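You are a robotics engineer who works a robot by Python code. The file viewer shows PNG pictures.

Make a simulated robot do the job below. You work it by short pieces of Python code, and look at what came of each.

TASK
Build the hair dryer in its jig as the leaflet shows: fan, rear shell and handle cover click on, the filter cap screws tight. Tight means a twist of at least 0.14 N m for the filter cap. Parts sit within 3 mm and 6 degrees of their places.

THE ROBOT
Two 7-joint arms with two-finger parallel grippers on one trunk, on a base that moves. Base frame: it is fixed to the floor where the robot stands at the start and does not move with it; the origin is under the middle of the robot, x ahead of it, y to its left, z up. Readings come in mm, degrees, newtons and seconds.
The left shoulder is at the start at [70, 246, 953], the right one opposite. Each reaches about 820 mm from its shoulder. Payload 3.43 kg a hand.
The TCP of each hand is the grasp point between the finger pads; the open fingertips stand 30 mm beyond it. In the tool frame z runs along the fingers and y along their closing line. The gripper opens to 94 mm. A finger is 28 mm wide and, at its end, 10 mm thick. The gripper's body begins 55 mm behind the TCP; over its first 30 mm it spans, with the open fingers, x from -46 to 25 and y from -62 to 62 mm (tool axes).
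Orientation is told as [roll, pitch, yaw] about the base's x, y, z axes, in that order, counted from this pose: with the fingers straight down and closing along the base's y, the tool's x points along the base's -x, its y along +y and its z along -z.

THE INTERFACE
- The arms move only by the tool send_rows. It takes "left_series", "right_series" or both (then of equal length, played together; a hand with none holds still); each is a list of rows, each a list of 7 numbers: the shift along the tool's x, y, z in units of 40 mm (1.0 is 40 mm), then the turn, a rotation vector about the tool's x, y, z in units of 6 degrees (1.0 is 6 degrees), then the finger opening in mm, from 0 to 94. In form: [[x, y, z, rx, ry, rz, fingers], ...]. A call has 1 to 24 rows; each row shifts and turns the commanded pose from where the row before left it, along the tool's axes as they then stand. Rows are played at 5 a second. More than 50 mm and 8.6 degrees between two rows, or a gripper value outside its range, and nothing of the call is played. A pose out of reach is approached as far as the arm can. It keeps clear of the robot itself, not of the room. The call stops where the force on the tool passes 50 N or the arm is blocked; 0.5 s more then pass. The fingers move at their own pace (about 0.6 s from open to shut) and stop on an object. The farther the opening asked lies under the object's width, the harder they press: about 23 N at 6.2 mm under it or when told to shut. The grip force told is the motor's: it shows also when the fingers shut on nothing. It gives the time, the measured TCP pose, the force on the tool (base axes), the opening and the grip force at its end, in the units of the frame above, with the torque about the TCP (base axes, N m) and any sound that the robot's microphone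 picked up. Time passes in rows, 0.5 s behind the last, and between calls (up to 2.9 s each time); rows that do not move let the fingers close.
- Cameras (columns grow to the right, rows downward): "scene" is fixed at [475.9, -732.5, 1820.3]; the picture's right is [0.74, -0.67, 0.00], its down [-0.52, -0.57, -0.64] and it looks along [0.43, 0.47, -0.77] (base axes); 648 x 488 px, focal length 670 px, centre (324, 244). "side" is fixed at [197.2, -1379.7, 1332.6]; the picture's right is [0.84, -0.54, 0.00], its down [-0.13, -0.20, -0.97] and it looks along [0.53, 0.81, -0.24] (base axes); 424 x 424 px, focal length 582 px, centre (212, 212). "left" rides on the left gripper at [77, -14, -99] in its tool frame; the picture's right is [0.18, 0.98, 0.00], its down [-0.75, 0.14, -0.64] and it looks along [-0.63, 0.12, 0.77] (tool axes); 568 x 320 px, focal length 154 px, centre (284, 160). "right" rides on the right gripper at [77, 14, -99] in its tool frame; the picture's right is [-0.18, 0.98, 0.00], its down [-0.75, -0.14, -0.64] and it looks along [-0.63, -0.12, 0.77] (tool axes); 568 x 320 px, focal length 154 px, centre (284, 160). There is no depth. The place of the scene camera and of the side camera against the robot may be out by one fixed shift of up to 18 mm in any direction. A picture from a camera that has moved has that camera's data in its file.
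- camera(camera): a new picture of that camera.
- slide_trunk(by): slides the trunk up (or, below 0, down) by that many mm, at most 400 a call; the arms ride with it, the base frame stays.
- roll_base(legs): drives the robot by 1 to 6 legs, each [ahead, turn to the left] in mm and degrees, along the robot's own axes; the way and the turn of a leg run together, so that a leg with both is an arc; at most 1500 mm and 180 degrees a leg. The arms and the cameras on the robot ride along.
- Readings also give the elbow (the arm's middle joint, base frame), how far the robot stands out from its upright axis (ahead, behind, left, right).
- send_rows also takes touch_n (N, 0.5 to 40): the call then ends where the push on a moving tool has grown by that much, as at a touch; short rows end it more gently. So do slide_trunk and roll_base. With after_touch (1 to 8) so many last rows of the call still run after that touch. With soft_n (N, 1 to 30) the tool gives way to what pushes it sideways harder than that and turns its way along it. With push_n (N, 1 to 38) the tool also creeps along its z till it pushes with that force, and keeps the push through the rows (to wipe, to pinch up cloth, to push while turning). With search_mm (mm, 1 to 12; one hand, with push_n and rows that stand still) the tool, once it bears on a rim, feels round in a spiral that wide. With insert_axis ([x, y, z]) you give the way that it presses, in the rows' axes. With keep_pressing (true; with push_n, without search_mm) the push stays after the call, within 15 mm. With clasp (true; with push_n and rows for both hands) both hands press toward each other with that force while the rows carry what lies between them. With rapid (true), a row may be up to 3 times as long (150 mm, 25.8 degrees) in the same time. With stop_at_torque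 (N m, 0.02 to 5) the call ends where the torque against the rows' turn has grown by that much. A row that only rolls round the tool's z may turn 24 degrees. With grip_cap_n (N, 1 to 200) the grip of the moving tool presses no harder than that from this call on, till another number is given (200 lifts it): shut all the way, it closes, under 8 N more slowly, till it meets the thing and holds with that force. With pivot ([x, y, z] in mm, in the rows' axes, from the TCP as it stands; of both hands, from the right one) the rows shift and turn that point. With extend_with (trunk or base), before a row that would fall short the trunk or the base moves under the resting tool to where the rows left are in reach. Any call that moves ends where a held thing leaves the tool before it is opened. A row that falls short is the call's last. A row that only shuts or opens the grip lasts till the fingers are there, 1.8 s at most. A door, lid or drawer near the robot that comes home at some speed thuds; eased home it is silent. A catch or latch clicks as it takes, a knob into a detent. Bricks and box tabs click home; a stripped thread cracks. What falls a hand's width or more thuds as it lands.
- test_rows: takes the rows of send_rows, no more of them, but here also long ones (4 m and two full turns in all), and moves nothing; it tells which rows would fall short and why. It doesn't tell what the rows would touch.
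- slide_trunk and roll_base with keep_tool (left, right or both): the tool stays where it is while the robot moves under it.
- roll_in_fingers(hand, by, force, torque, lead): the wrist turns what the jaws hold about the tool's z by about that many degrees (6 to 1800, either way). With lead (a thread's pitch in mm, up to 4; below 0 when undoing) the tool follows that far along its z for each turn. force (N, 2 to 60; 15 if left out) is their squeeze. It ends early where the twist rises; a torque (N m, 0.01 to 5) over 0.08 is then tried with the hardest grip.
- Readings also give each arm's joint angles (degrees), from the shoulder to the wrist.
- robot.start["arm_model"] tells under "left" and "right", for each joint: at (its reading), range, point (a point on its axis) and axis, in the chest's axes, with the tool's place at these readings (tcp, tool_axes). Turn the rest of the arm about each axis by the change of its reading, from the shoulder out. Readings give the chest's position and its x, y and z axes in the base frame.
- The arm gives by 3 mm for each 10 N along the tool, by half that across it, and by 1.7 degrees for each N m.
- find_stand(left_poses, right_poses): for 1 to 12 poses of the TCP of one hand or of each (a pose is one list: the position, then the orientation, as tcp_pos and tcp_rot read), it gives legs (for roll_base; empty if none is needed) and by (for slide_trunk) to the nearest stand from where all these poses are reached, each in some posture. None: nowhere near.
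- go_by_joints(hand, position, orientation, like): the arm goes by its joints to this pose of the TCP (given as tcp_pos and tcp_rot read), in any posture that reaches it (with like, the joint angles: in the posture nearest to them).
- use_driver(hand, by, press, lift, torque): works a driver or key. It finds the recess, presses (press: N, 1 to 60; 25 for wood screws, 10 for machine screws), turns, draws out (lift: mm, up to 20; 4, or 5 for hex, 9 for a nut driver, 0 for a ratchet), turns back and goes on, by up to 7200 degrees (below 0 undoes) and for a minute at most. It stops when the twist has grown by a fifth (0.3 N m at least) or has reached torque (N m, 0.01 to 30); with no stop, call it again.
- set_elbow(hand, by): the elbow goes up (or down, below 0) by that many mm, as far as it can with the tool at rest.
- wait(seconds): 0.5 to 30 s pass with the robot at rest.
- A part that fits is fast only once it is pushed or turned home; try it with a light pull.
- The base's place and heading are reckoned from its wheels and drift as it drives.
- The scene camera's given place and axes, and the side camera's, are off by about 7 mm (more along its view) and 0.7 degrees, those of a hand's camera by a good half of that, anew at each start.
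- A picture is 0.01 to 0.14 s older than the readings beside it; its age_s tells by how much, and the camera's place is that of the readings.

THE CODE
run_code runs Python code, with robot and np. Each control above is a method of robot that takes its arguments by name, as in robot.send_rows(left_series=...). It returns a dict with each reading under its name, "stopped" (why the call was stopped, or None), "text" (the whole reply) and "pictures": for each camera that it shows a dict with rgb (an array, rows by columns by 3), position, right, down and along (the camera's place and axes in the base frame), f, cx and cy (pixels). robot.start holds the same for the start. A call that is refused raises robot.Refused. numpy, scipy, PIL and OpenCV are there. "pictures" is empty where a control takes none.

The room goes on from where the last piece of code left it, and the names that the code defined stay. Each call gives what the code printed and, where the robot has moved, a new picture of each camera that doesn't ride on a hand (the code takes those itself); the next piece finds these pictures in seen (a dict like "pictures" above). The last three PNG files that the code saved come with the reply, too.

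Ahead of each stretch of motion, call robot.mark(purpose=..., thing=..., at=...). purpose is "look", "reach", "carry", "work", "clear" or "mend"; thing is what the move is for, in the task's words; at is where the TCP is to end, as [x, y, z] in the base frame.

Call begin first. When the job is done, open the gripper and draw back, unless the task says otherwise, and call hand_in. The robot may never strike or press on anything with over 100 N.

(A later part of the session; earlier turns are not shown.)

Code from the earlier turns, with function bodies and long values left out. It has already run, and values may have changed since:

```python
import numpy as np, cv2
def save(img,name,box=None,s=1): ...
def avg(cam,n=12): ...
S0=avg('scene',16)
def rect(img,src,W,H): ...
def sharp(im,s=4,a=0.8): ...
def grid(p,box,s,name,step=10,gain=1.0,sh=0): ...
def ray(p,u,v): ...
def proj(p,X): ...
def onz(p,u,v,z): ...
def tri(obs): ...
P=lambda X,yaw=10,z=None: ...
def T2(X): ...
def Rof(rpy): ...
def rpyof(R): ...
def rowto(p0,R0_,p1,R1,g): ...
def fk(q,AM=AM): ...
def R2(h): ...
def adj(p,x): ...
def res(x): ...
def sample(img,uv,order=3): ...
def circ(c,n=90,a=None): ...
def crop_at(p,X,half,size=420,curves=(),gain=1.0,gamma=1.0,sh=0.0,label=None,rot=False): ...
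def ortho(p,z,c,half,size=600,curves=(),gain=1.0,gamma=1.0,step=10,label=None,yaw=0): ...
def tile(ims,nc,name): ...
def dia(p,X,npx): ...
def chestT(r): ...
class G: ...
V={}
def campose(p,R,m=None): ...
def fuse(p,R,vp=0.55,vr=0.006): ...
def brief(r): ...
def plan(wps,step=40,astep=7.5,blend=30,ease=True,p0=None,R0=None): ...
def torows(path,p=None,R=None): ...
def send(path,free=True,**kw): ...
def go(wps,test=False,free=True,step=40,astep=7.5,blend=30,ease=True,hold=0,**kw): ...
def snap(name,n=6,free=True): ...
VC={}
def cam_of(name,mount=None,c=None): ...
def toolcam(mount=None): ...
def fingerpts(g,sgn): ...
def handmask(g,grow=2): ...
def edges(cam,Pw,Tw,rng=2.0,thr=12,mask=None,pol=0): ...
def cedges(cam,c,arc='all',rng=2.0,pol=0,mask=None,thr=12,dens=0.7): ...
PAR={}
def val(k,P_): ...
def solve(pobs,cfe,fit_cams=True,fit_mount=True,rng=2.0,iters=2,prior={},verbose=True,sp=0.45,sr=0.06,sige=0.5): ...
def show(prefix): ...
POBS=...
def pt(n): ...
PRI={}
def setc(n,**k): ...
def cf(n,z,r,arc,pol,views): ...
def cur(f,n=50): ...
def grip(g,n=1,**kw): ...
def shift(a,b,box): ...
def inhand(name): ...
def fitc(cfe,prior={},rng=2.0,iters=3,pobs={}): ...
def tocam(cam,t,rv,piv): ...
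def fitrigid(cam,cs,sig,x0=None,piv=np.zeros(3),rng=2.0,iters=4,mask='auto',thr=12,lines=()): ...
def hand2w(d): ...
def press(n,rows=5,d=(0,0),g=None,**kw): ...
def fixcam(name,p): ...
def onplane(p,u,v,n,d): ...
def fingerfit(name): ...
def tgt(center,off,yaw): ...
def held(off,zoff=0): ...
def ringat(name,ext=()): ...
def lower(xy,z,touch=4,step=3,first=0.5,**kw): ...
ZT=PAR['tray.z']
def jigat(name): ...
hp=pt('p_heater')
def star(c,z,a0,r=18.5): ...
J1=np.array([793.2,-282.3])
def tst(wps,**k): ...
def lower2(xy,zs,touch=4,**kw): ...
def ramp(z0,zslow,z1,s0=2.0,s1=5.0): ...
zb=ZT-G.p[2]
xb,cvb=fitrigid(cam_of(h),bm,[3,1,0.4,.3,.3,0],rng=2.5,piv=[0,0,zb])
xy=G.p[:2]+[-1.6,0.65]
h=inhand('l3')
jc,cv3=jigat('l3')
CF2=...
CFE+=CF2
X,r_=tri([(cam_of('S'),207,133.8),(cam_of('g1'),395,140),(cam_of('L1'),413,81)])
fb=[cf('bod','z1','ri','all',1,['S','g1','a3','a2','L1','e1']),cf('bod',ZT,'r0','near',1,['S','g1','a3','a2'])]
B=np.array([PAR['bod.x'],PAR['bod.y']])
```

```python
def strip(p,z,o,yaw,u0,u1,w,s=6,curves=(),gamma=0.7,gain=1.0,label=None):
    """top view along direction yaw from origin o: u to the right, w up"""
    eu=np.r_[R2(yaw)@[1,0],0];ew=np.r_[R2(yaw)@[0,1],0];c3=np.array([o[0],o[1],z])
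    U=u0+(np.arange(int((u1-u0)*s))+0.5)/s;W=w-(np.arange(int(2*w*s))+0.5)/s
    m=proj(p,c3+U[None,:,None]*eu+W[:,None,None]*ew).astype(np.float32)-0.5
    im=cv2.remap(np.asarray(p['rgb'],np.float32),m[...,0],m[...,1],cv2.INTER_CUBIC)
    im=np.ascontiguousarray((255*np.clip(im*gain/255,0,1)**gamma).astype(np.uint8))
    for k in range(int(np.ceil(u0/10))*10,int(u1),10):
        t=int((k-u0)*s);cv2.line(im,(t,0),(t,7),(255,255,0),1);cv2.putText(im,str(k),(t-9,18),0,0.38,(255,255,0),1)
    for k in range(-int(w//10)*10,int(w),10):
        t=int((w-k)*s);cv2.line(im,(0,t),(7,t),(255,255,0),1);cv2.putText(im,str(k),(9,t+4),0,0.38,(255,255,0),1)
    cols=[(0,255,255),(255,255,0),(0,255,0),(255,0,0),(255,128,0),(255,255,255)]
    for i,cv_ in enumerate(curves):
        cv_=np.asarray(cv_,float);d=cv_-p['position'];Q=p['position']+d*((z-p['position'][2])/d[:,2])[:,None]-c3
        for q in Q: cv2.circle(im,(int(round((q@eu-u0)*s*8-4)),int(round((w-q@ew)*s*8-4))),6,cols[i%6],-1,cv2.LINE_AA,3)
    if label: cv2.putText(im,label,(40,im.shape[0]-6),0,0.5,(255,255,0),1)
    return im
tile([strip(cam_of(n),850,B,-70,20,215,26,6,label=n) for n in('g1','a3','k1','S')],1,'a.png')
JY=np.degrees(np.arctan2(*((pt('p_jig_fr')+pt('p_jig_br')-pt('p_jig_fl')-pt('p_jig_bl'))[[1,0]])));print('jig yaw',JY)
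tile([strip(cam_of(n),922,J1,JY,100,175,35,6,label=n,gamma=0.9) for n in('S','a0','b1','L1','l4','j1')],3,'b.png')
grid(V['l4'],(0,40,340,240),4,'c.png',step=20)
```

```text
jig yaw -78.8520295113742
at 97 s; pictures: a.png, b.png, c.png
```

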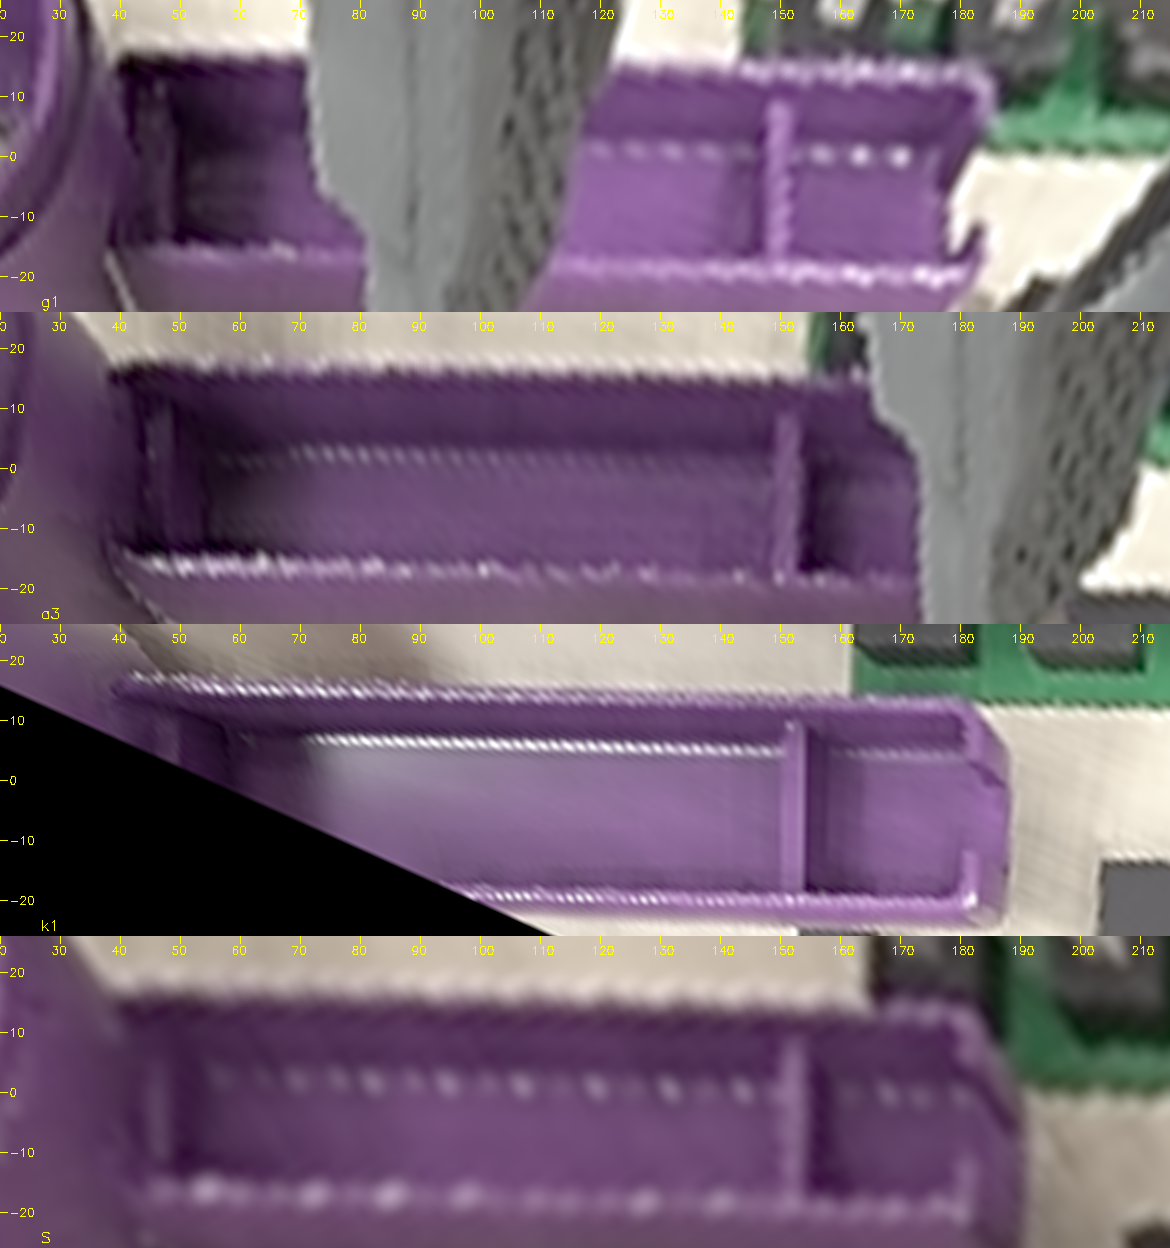

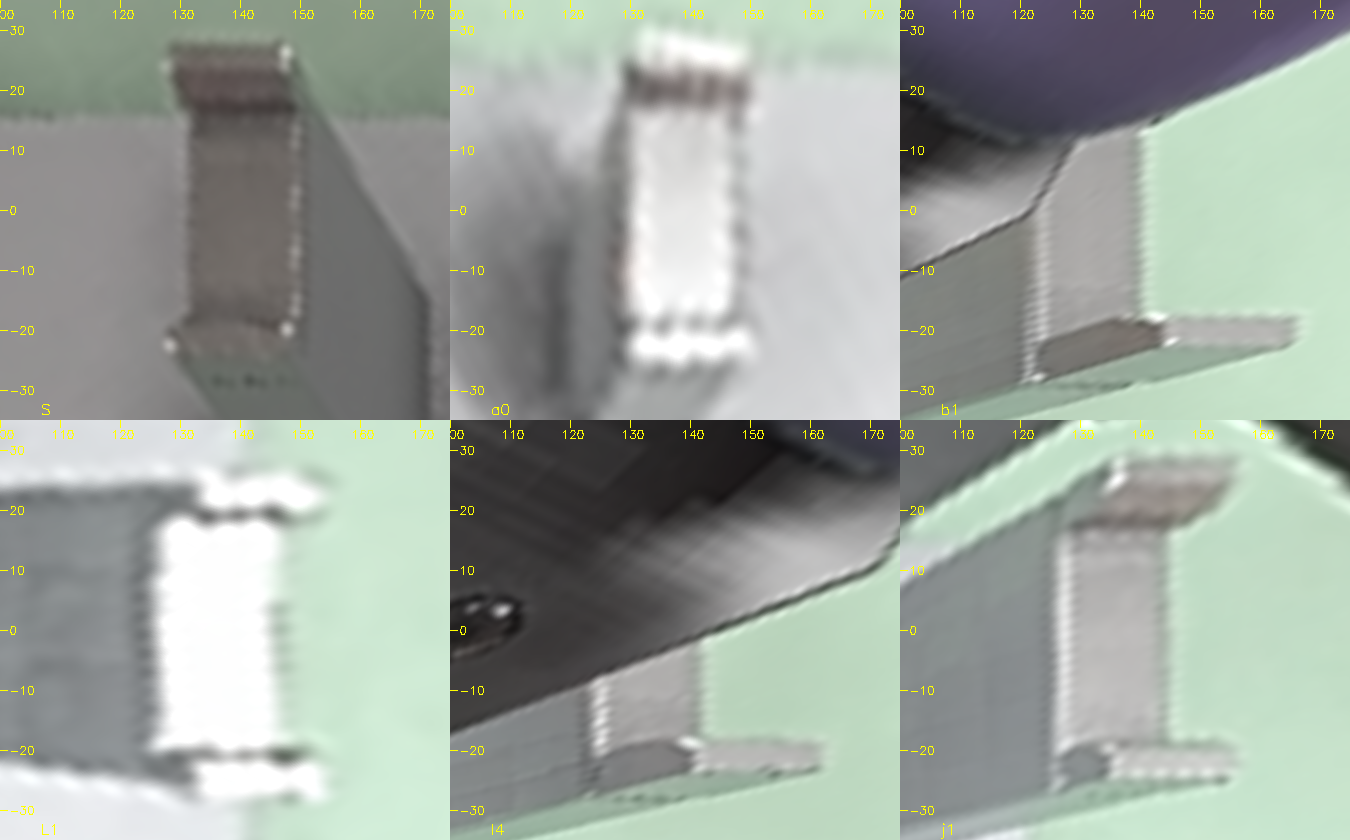

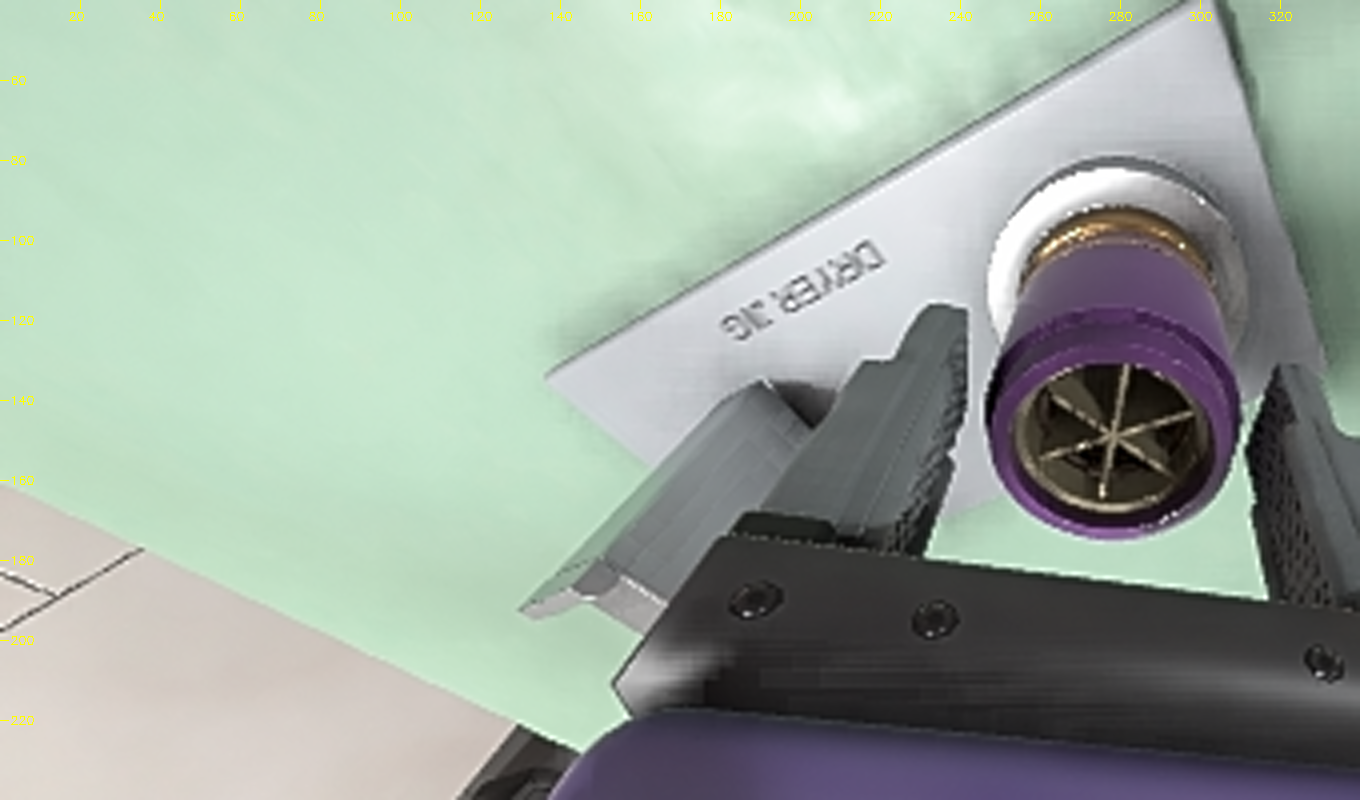

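```python
obs=[(cam_of('S'),218.5,175.3),(cam_of('g1'),324.5,107),(cam_of('L1'),380.5,75)]
print(tri(obs))
obs=[(cam_of('S'),209,185),(cam_of('g1'),321,78.5),(cam_of('L1'),377.3,65.5)]
print(tri(obs))
tile([strip(cam_of(n),840,[935,200],-70,-85,85,32,6,label=n) for n in('g1','e1','S')],1,'a.png')
tile([crop_at(cam_of(n),[935,200,835],80,660,[],label=n,gamma=0.7) for n in('D','c2','e1','g1')],2,'b.png')
```

```text
(array([966.78, 143.31, 839.31]), [array([-0.3, -0.1]), array([0.5, 0.2]), array([-0.4,  0.1])])
(array([935.2 , 133.11, 839.46]), [array([-0.5,  0.2]), array([-0.8,  1.8]), array([ 0.1, -0.4])])
at 97 s; pictures: a.png, b.png
```

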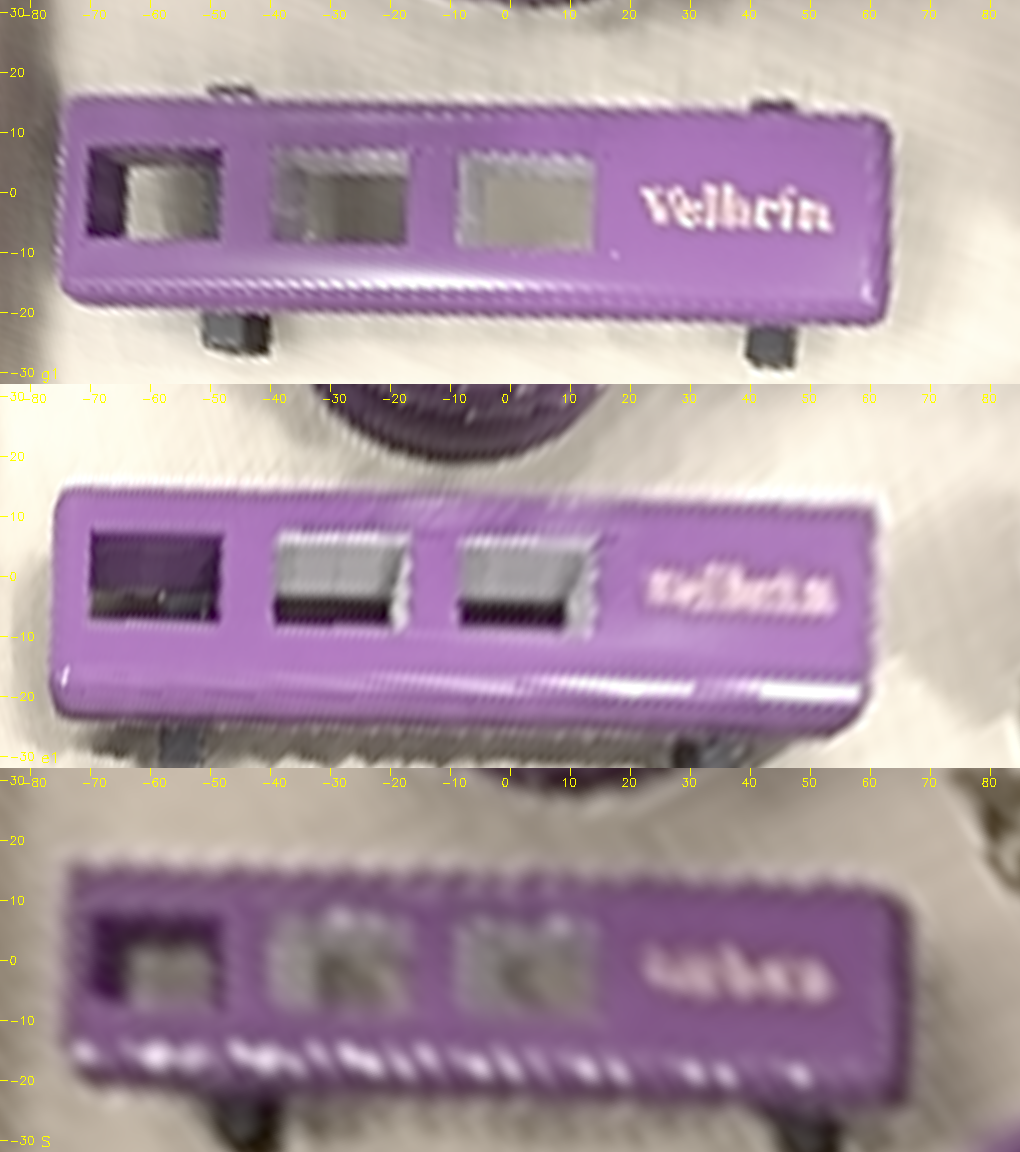

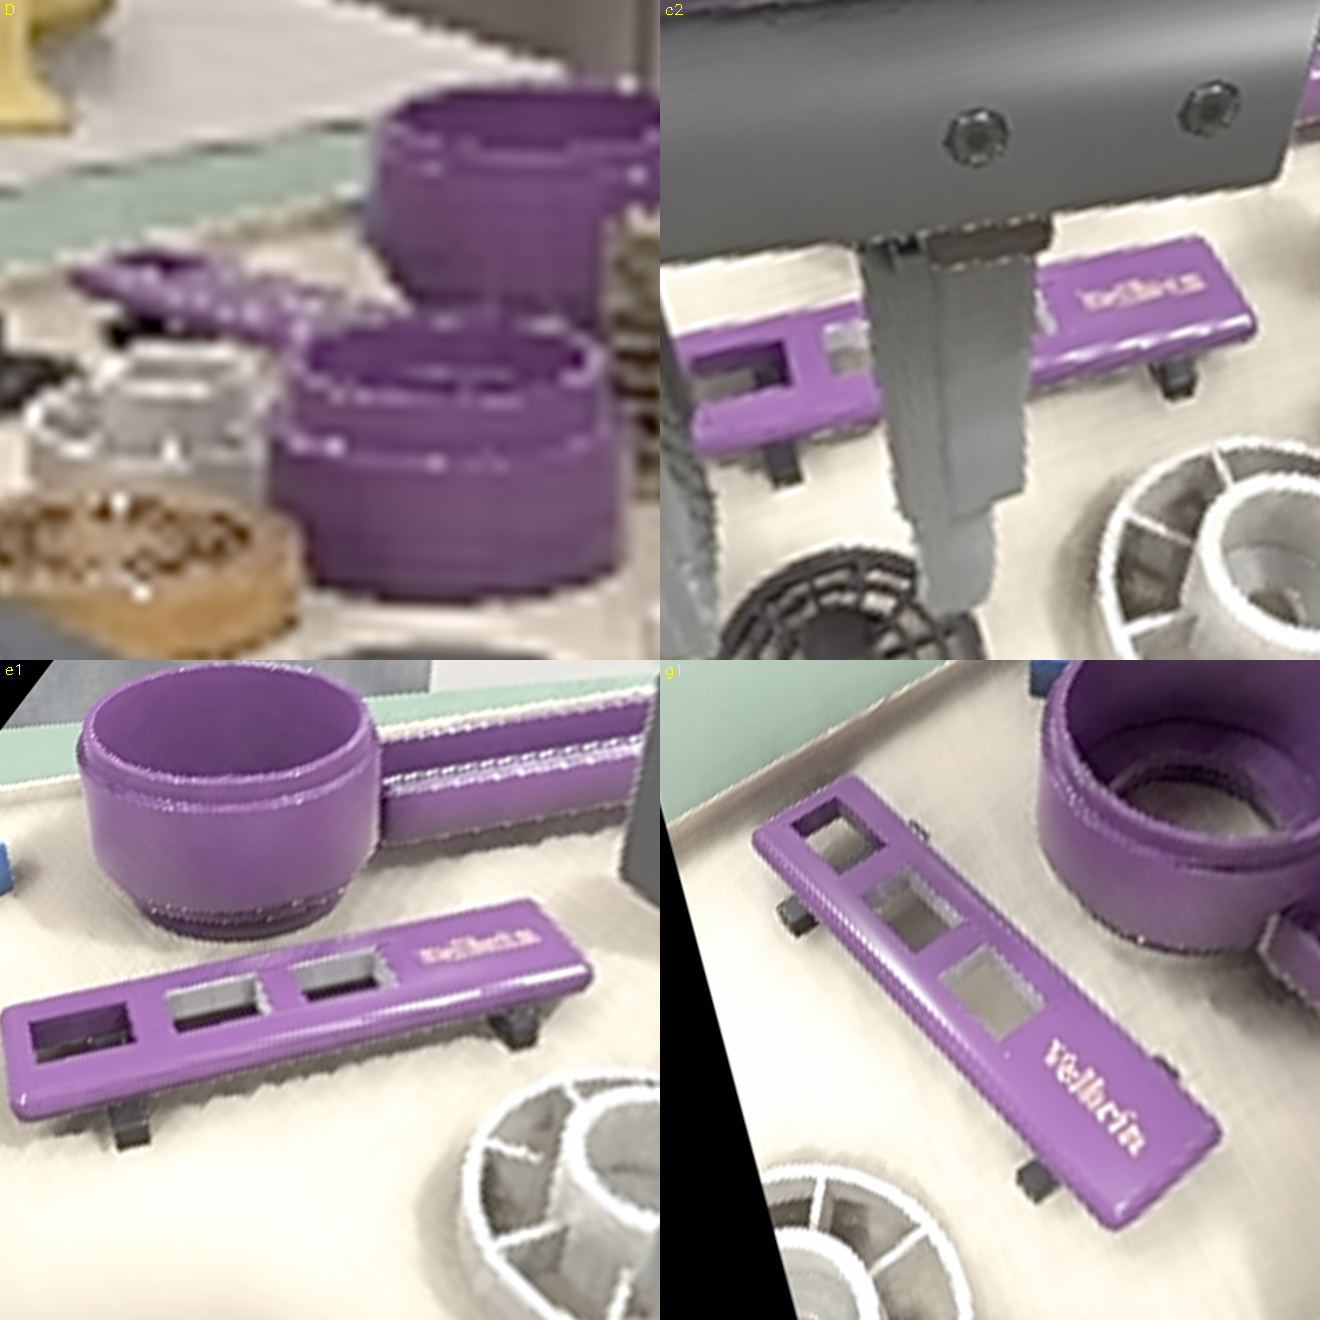

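```python
HY=-70.95
robot.mark(purpose='reach',thing='body with handle',at=[*B,880])
go([([793,-281.2,975],None,72),([B[0]-15,B[1]-35,965],[0,0,HY],94),([*B,922],None,94)],blend=22,hold=2,test=True)
v=snap('m1')
def handle_lines(c,yaw,zt,u0=45,u1=178,hw=18.0,pol=1):
    eu=np.r_[R2(yaw)@[1,0],0];ew=np.r_[R2(yaw)@[0,1],0];o=np.array([c[0],c[1],zt])
    return [(o+u0*eu+sg*hw*ew,o+u1*eu+sg*hw*ew,sg*ew,pol) for sg in(-1,1)]
dm=[((*B,874.6,35.9),'all',1)]
xd,cvd=fitrigid(cam_of('m1'),dm,[3,3,0.5,0,0,1],rng=2.5,piv=[*B,860],lines=handle_lines(B,HY,850))
tile([crop_at(cam_of('m1'),[B[0]+5,B[1]-15,855],70,700,cvd,gamma=0.7)],1,'a.png');grid(v,(0,0,568,200),2.4,'b.png',step=20)
```

```text
t 100.7 stop None | tcp [1002.7, 225.1, 921.0] [0.1, 0.1, -70.9] | est [1003.1  225.6  921.3] [  0.05   0.05 -70.92] | F [-0.5, -0.5, -1.2] T [0.0, 0.0, 0.01] | w 93.7 gf 0.0 | q [153.7, 46.7, -84.8, 71.8, 45.8, -73.4, -88.4] elb [752.3, 42.5, 1243.4] chest 1083.9
  >> left joints allow a turn about the tool's z of: [90.0, -260.0]
m1 cam-based tcp [1003.3  226.1  920.8] [  0.05   0.23 -70.88] est [1003.2  225.8  921.1]
pose [-1.34 -0.49  0.31 -0.    0.   -0.21] sd [0.09 0.1  0.22 0.   0.   0.16] n [118, 14, 7] med [-0.01, -0.21, -0.42] mad 0.17
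at 101 s; pictures: scene, side, a.png, b.png
```

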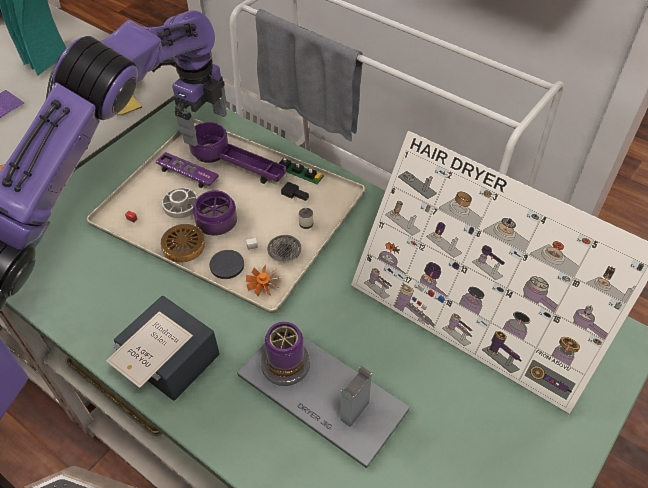

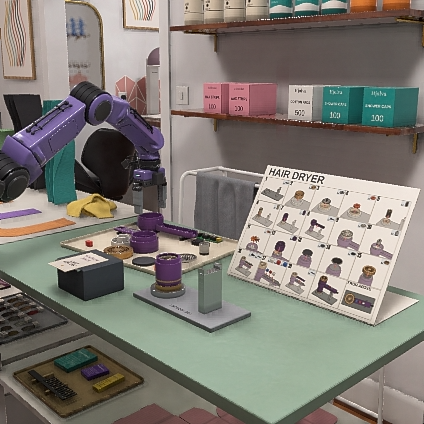

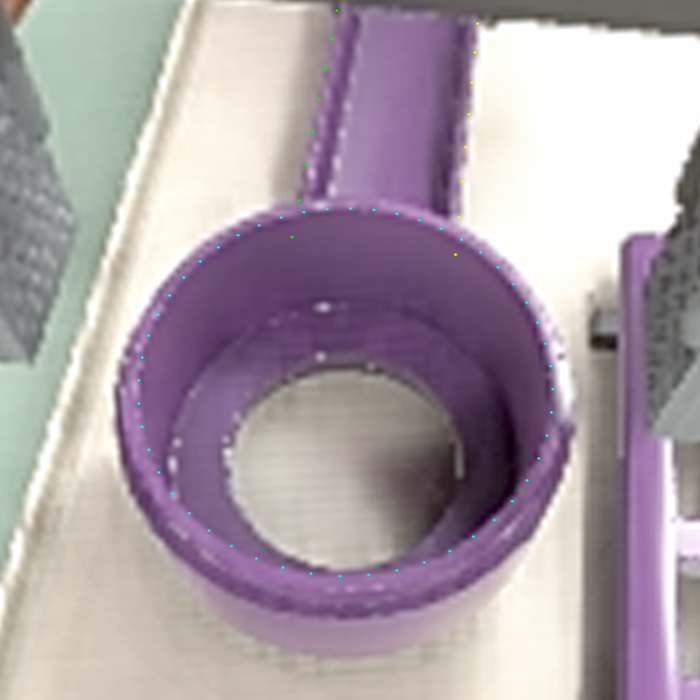

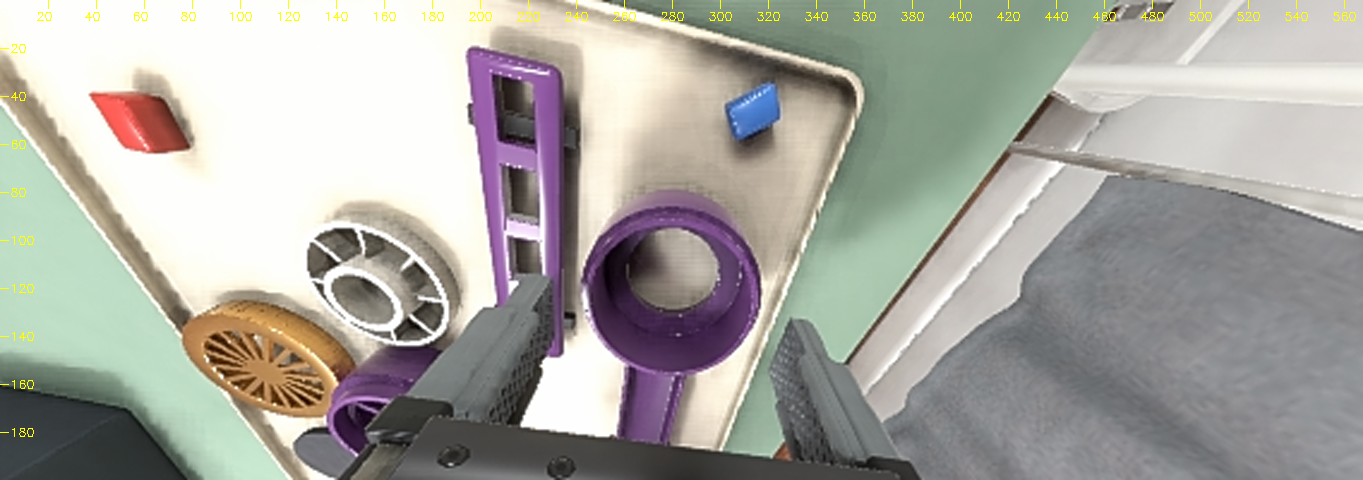

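```python
c=B+xd[:2]
go([([*c,880],[0,0,HY],94)],step=18,hold=1)
r=grip(0);v=snap('m2');h=inhand('m2')
zb=ZT-G.p[2];ztop=874.7-G.p[2];zh=850-G.p[2]
dm=[((0,0,ztop,35.9),'all',1)]
xd,cvd=fitrigid(cam_of(h),dm,[3,1,0.4,.2,.2,1],rng=2.5,piv=[0,0,-20],lines=handle_lines((0,0),0,zh,hw=17.7))
setc('q',z=834,r=24);c1=B+[-1.34,-0.49];c2=held(xd)[:2]
fq=[(c1[0],c1[1],'q.z','q.r','all',-1,['m1']),(c2[0],c2[1],'q.z','q.r','all',-1,['m2'])];fitc(fq,rng=3)
tile([crop_at(cam_of(h),[5,0,-25],62,650,cvd,gamma=0.7),crop_at(cam_of('m2'),G.p-[0,0,25],62,650,[cur(fq[1])],gamma=0.7)],2,'a.png')
```

```text
t 101.9 stop None | tcp [1003.5, 226.6, 881.1] [0.1, 0.2, -70.9] | est [1002.9  226.5  880.3] [  0.03   0.06 -70.93] | F [1.4, 0.1, -0.1] T [-0.04, 0.01, 0.0] | w 93.7 gf 0.0 | q [152.0, 50.5, -82.1, 71.8, 44.4, -68.2, -90.5] elb [762.3, 51.6, 1228.8] chest 1083.9
  >> left joints allow a turn about the tool's z of: [90.0, -270.0]
t 103.6 stop None | tcp [1003.7, 226.6, 880.7] [-0.1, 0.2, -70.8] | est [1003.1  226.5  880.4] [ -0.01   0.1  -70.9 ] | F [1.1, 0.3, -1.0] T [-0.06, -0.05, 0.03] | w 82.6 gf 22.7 | q [152.1, 50.7, -82.0, 71.5, 44.4, -68.5, -90.2] elb [758.1, 55.6, 1225.6] chest 1083.9
  >> left joints allow a turn about the tool's z of: [90.0, -270.0]
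m2 cam-based tcp [1003.3  227.8  880.2] [ -0.18   0.12 -70.87] est [1003.1  226.8  880.4]
pose [ 1.21 -0.89  1.09  0.09 -0.16 -0.01] sd [0.19 0.12 0.27 0.18 0.19 1.  ] n [57, 0, 0] med [-0.27, None, None] mad 0.33
{'q.r': (24.29, 0.1), 'q.z': (831.08, 0.31)} n 97 med 0.46
at 104 s; pictures: scene, side, a.png
```

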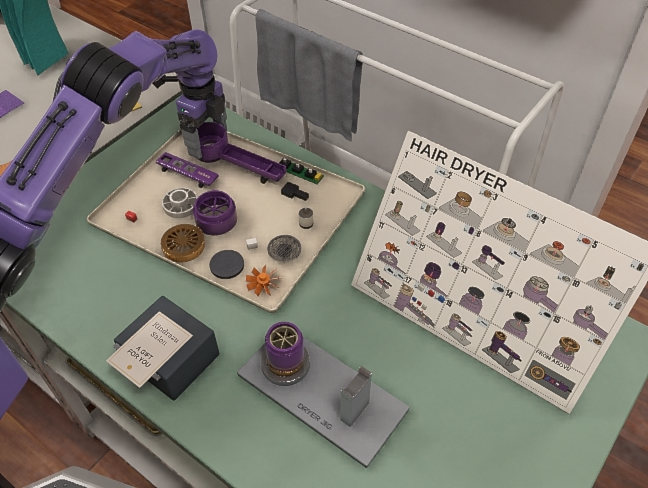

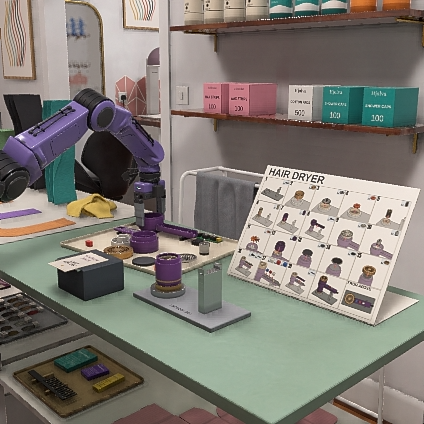

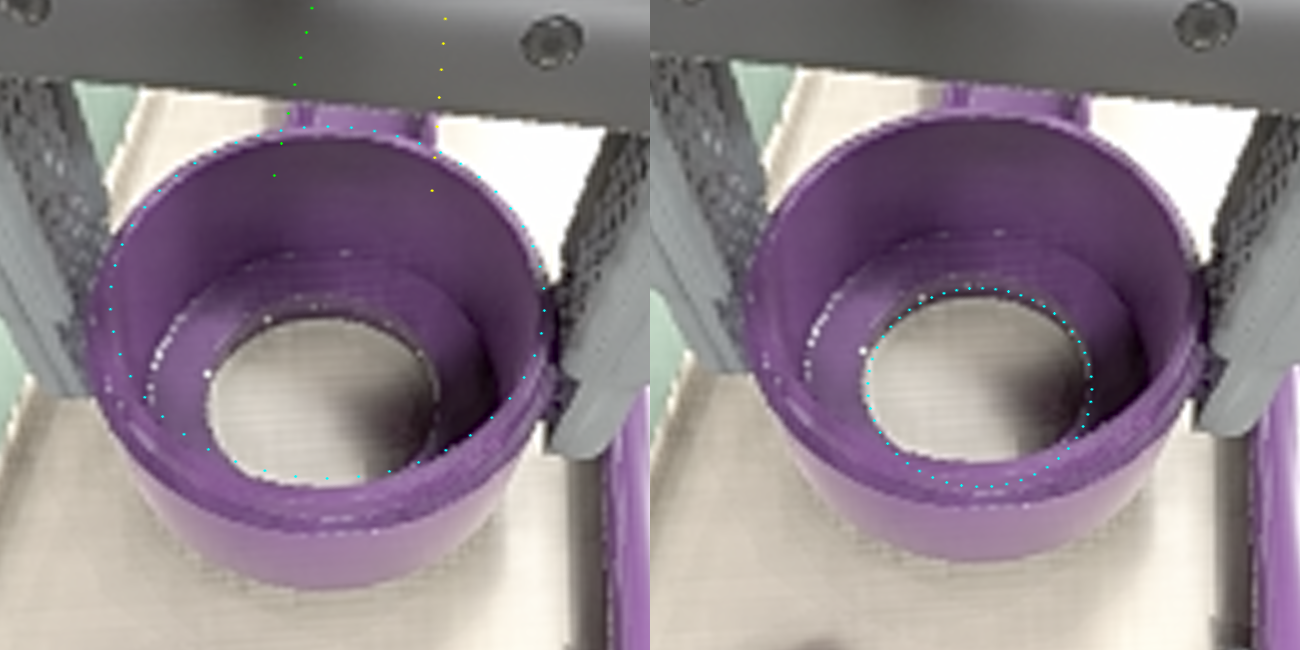

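```python
VC['m1']=np.r_[1.34,0.49,-0.3,0,0,0]
setc('bod',ro=38.3,zs=838,rs=42,zq=830,rq=24.3,zt=868)
fb=[cf('bod','z1','ri','all',1,['S','g1','a3','e1','m1']),cf('bod','z1','ro','far',1,['g1','m1','g2']),cf('bod','zs','rs','near',1,['m1']),cf('bod','zq','rq','far',-1,['m1'])]
fitc(fb,rng=2.5,prior={'bod.rs':(42,0.1),'bod.rq':(24.3,1)})
P_=lambda k:PAR['bod.'+k]
z0=G.p[2]
dm=[((0,0,P_('z1')-z0,P_('ro')),'far',1),((0,0,P_('z1')-z0,P_('ri')),'near',0),((0,0,P_('zs')-z0,P_('rs')),'near',1),((0,0,P_('zq')-z0,P_('rq')),'far',-1)]
xd,cvd=fitrigid(cam_of(h),dm,[3,1,0.5,.2,.2,0],rng=1.8,piv=[0,0,-20],x0=[-0.3,-0.2,0,0,0,0])
tile([crop_at(cam_of(h),[5,0,-25],62,650,cvd,gamma=0.7),crop_at(cam_of('m1'),[*B,855],62,650,[cur(f) for f in fb],gamma=0.7)],2,'a.png')
S3=avg('scene',8)
tile([strip(fixcam('S',p),850,B,HY,20,215,26,6,curves=[np.linspace(a,b_,20) for a,b_,_,_ in handle_lines(B,HY,850)]) for p in(S0,S3)],1,'b.png')
```

```text
{'bod.ri': (35.94, 0.03), 'bod.ro': (38.25, 0.07), 'bod.rq': (25.46, 0.31), 'bod.rs': (41.96, 0.1), 'bod.x': (1004.07, 0.04), 'bod.y': (226.87, 0.04), 'bod.z1': (874.49, 0.04), 'bod.zq': (827.72, 0.78), 'bod.zs': (842.99, 0.82)} n 787 med 0.19
pose [ 0.44 -0.13 -0.31 -0.06  0.27  0.  ] sd [0.11 0.08 0.19 0.13 0.11 0.  ] n [28, 36, 24, 46] med [0.01, 0.07, -0.03, 0.09] mad 0.14
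at 104 s; pictures: a.png, b.png
```

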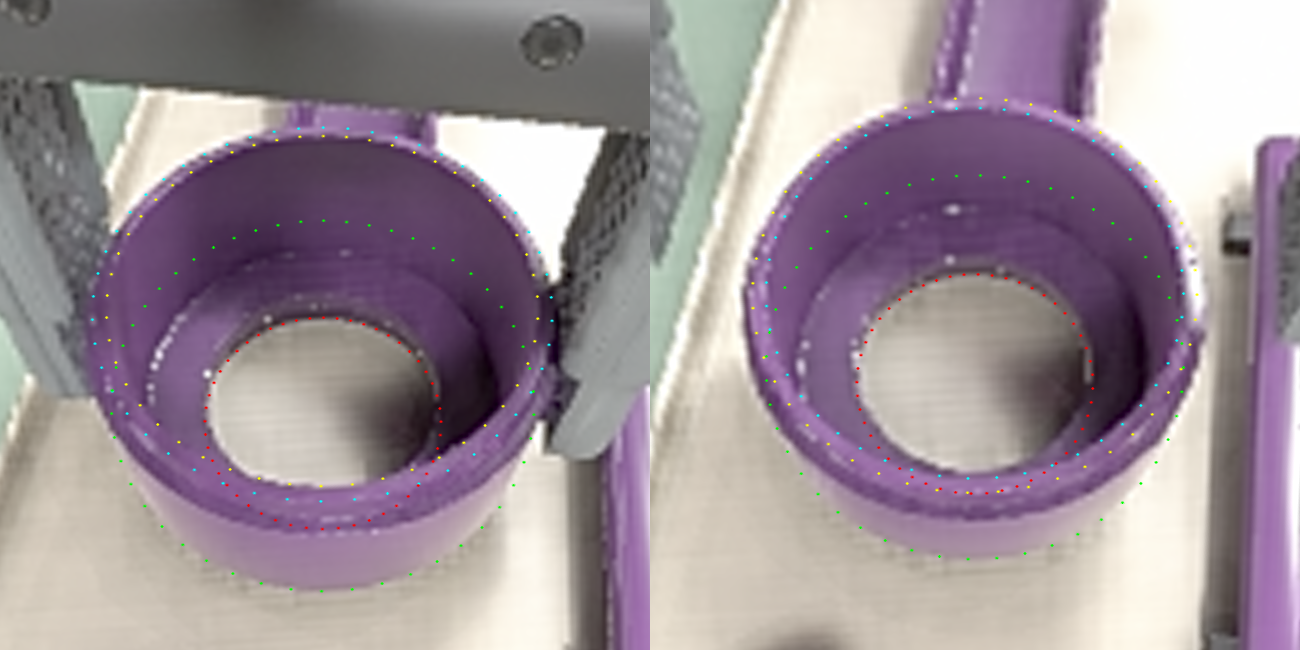

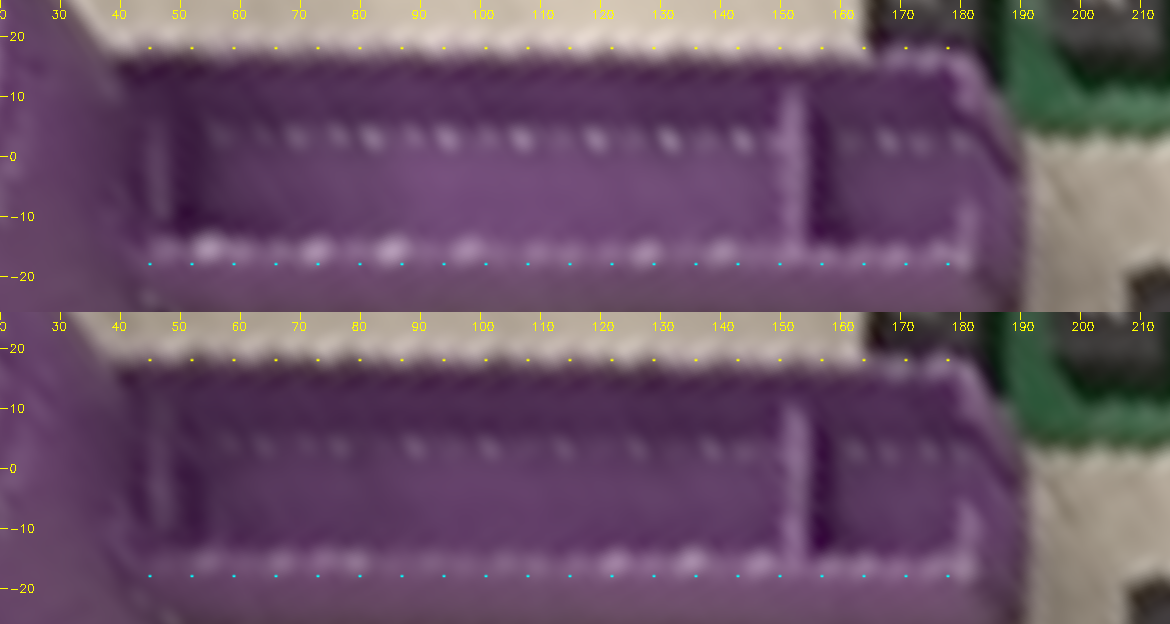

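```python
jc4,_=jigat('l4');xb4,_=fitrigid(cam_of('l4'),[((*jc4,916.3,22.56),'all',0)],[2,2,0.6,0,0,0],rng=1.5)
t=tgt(J1,xd[:2],-78.5)
robot.mark(purpose='carry',thing='body with handle',at=[*t,964])
r=go([([*G.p[:2],950],None),([905,-20,985],[0,0,-75]),([*t,996],[0,0,-78.5]),([*t,979],None)],blend=60,step=36,hold=2,test=True)
v=snap('n1');h=inhand('n1')
xd2,cvd=fitrigid(cam_of(h),[(a,b_,0) for a,b_,_ in dm],[1,0.5,0.5,.2,1,0],rng=1.3,piv=[0,0,-20],x0=xd)
jc,cv3=jigat('n1');print('jig',jc,'err',jc-held(xd,zb)[:2])
tile([crop_at(cam_of(h),[0,0,-45],62,650,cvd,gamma=0.7),crop_at(cam_of('n1'),G.p-[0,0,70],62,650,cv3+[circ((*jc,916.3,22.56),40),circ((*jc,916.3,26.7),40)],gamma=0.7)],2,'a.png')
S4=avg('scene',8);D4=avg('side',8)
zh_w=G.p[2]+zh
tile([strip(fixcam('S',S4),zh_w,J1,-78.7,20,215,40,6,curves=[np.linspace(a,b_,20) for a,b_,_,_ in handle_lines(J1,-78.7,zh_w)])],1,'b.png')
tile([crop_at(fixcam('D',D4),[810,-360,930],130,800,[],gain=1.2)],1,'c.png')
```

```text
pose [ 793.15 -281.98    0.08    0.      0.      0.  ] sd [0.1  0.14 0.39 0.   0.   0.  ] n [42, 38] med [-0.06, 0.01] mad 0.11
pose [ 0.81 -0.05  0.13 -0.    0.    0.  ] sd [0.2  0.09 0.25 0.   0.   0.  ] n [101] med [-0.03] mad 0.19
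t 108.1 stop None | tcp [793.3, -280.5, 983.1] [0.0, 0.3, -78.4] | est [ 793.3 -281.   981.4] [ -0.     0.07 -78.48] | F [0.1, 0.8, -1.6] T [0.03, 0.02, 0.03] | w 82.6 gf 23.0 | q [156.1, -14.1, -27.1, 109.7, 45.3, -67.0, -35.7] elb [527.9, -148.8, 1331.3] chest 1083.8
  >> left joints allow a turn about the tool's z of: [220.0, -20.0]
n1 cam-based tcp [ 793.3 -279.5  981.8] [  0.03   0.19 -78.17] est [ 793.3 -280.5  981.6]
pose [ 0.7  -0.31 -0.22  0.1   0.26 -0.  ] sd [0.11 0.07 0.19 0.12 0.14 0.  ] n [28, 44, 26, 52] med [-0.09, -0.1, 0.41, 0.16] mad 0.21
pose [ 792.43 -282.49   -0.01    0.      0.      0.  ] sd [0.21 0.16 0.4  0.   0.   0.  ] n [27, 19] med [0.16, -0.11] mad 0.17
jig [ 792.57 -283.18] err [-0.67 -2.35]
at 108 s; pictures: scene, side, a.png, b.png, c.png
```

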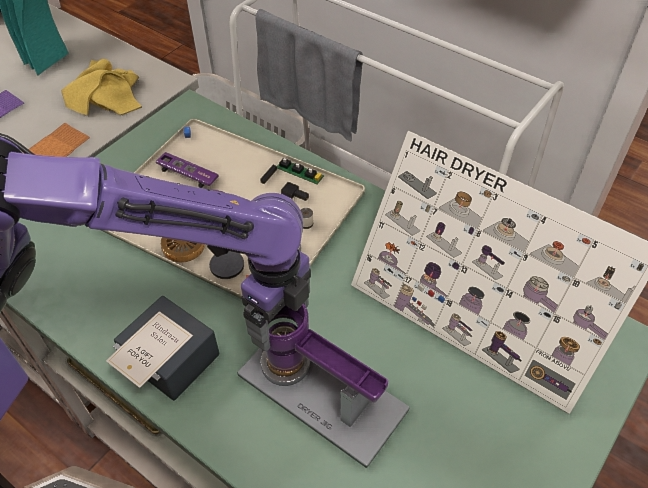

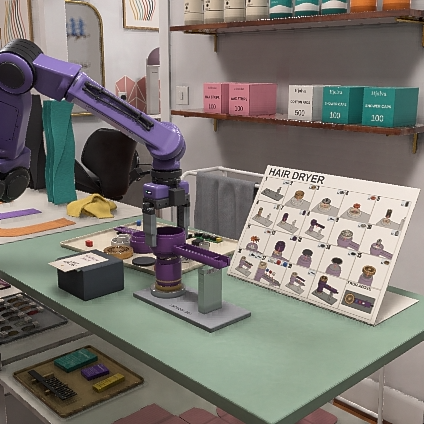

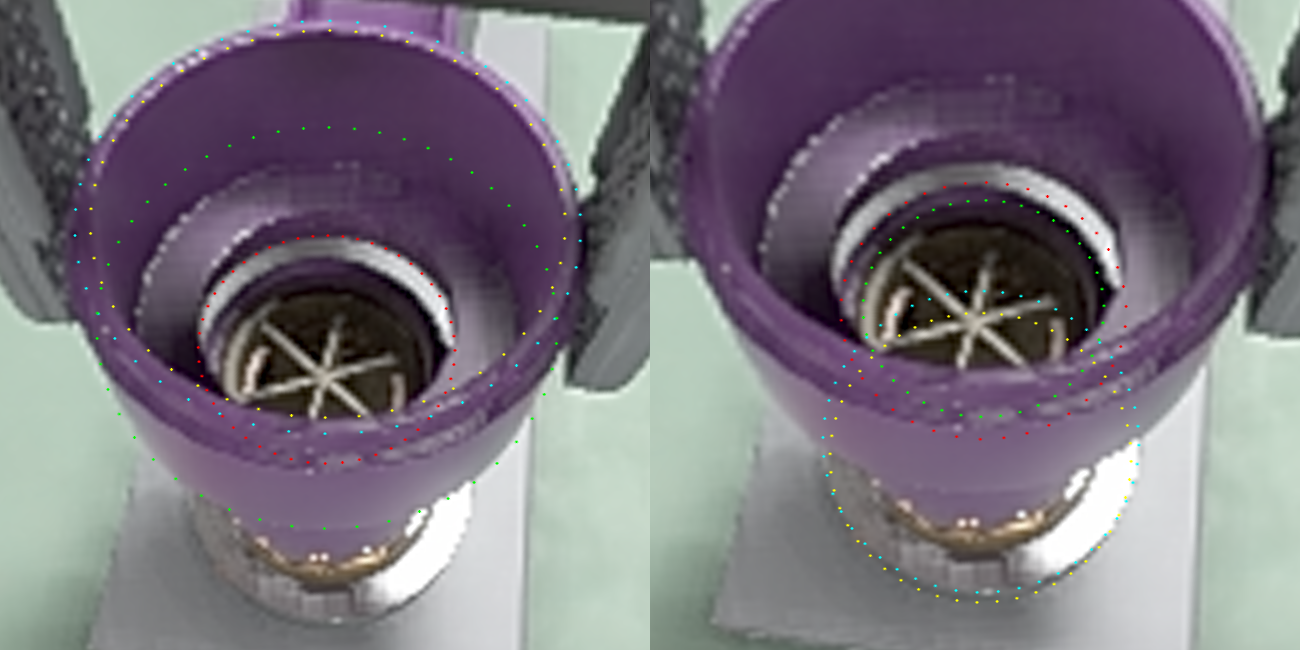

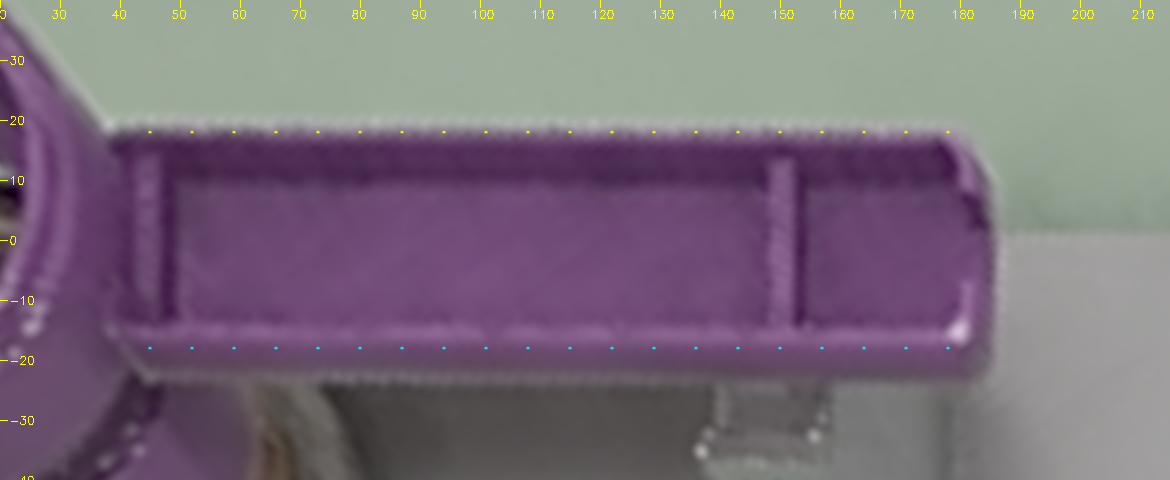

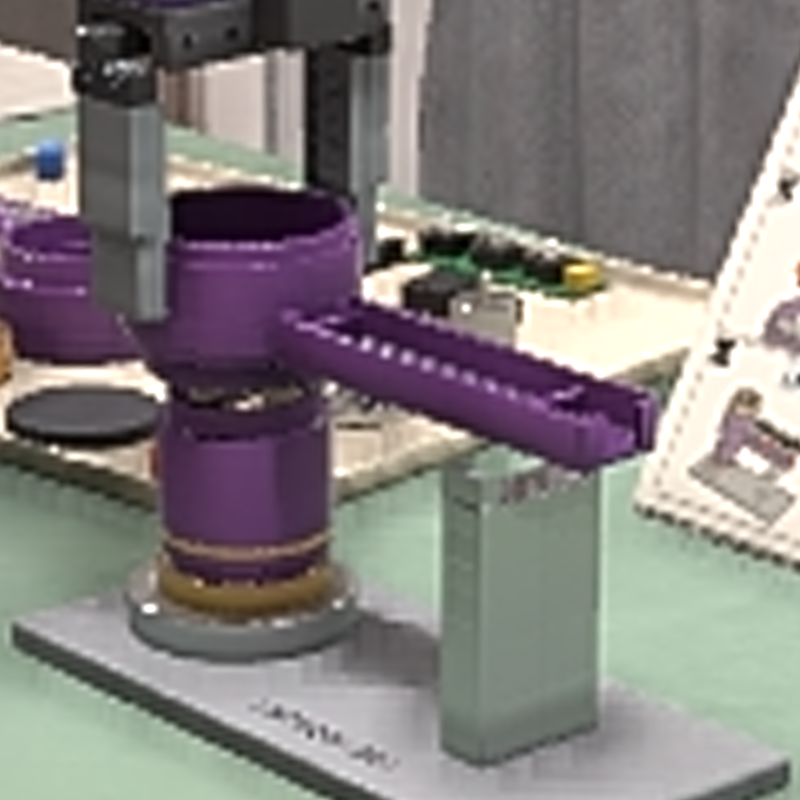

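```python
def barrel_top(name,jc):
    x,cv_=fitrigid(cam_of(name),[((*jc,916.3,26.7),'far',1)],[2,2,0.3,0,0,0],rng=1.6,thr=30);return jc+x[:2],cv_
bt,cv_=barrel_top('n1',jc)
od=(xd[:2]+xd2[:2])/2
e1=jc-held(od,zb)[:2];e2=bt-held(od,zb)[:2];print(e1,e2)
im0=crop_at(cam_of('n1'),[*jc,916],35,500,cv_,gamma=0.7)
e=(e1+e2)/2
if np.linalg.norm(e1-e2)<1.6:
    go([([*(G.p[:2]+e),976],[0,-0.05,-78.6])],hold=2)
    v=snap('n2');jc,cv3=jigat('n2');bt,cv_=barrel_top('n2',jc)
    print(jc-held(od,zb)[:2],bt-held(od,zb)[:2],G.p[2]+zb)
    tile([im0,crop_at(cam_of('n2'),[*jc,916],35,500,cv_,gamma=0.7)],2,'a.png')
else: tile([im0],1,'a.png')
```

```text
pose [ 1.32  1.33 -0.11  0.    0.    0.  ] sd [0.17 0.25 0.29 0.   0.   0.  ] n [45] med [0.08] mad 0.13
[-0.61 -2.21] [ 0.71 -0.87]
at 108 s; pictures: a.png
```

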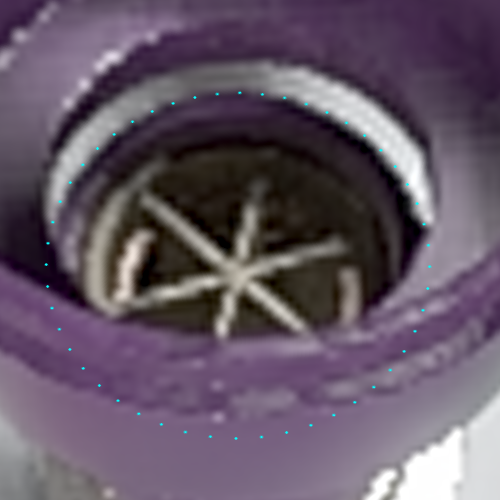

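```python
hc=held(od,zb)[:2]
tile([ortho(cam_of('l4'),908.2,jc4,30,440,step=5,gamma=0.7,curves=[circ((*jc4,916.3,26.7),40),circ((*jc4,916.3,22.56),40)]),ortho(cam_of('l4'),916.3,jc4,30,440,step=5,gamma=0.7),ortho(cam_of('n1'),908.2,hc,30,440,step=5,gamma=0.7,curves=[circ((*hc,916.3,26.7),40)])],3,'a.png')
setc('bt',x=jc4[0]+0.8,y=jc4[1],r=26.7,ri=22.56)
fitc([cf('bt',916.4,'r','far',1,['l4']),cf('bt',916.4,'ri','all',0,['l4'])],rng=1.5);print(jc4)
```

```text
{'bt.r': (26.57, 0.08), 'bt.ri': (22.6, 0.06), 'bt.x': (794.49, 0.08), 'bt.y': (-282.37, 0.06)} n 155 med 0.12
[ 793.79 -282.27]
at 108 s; pictures: a.png
```

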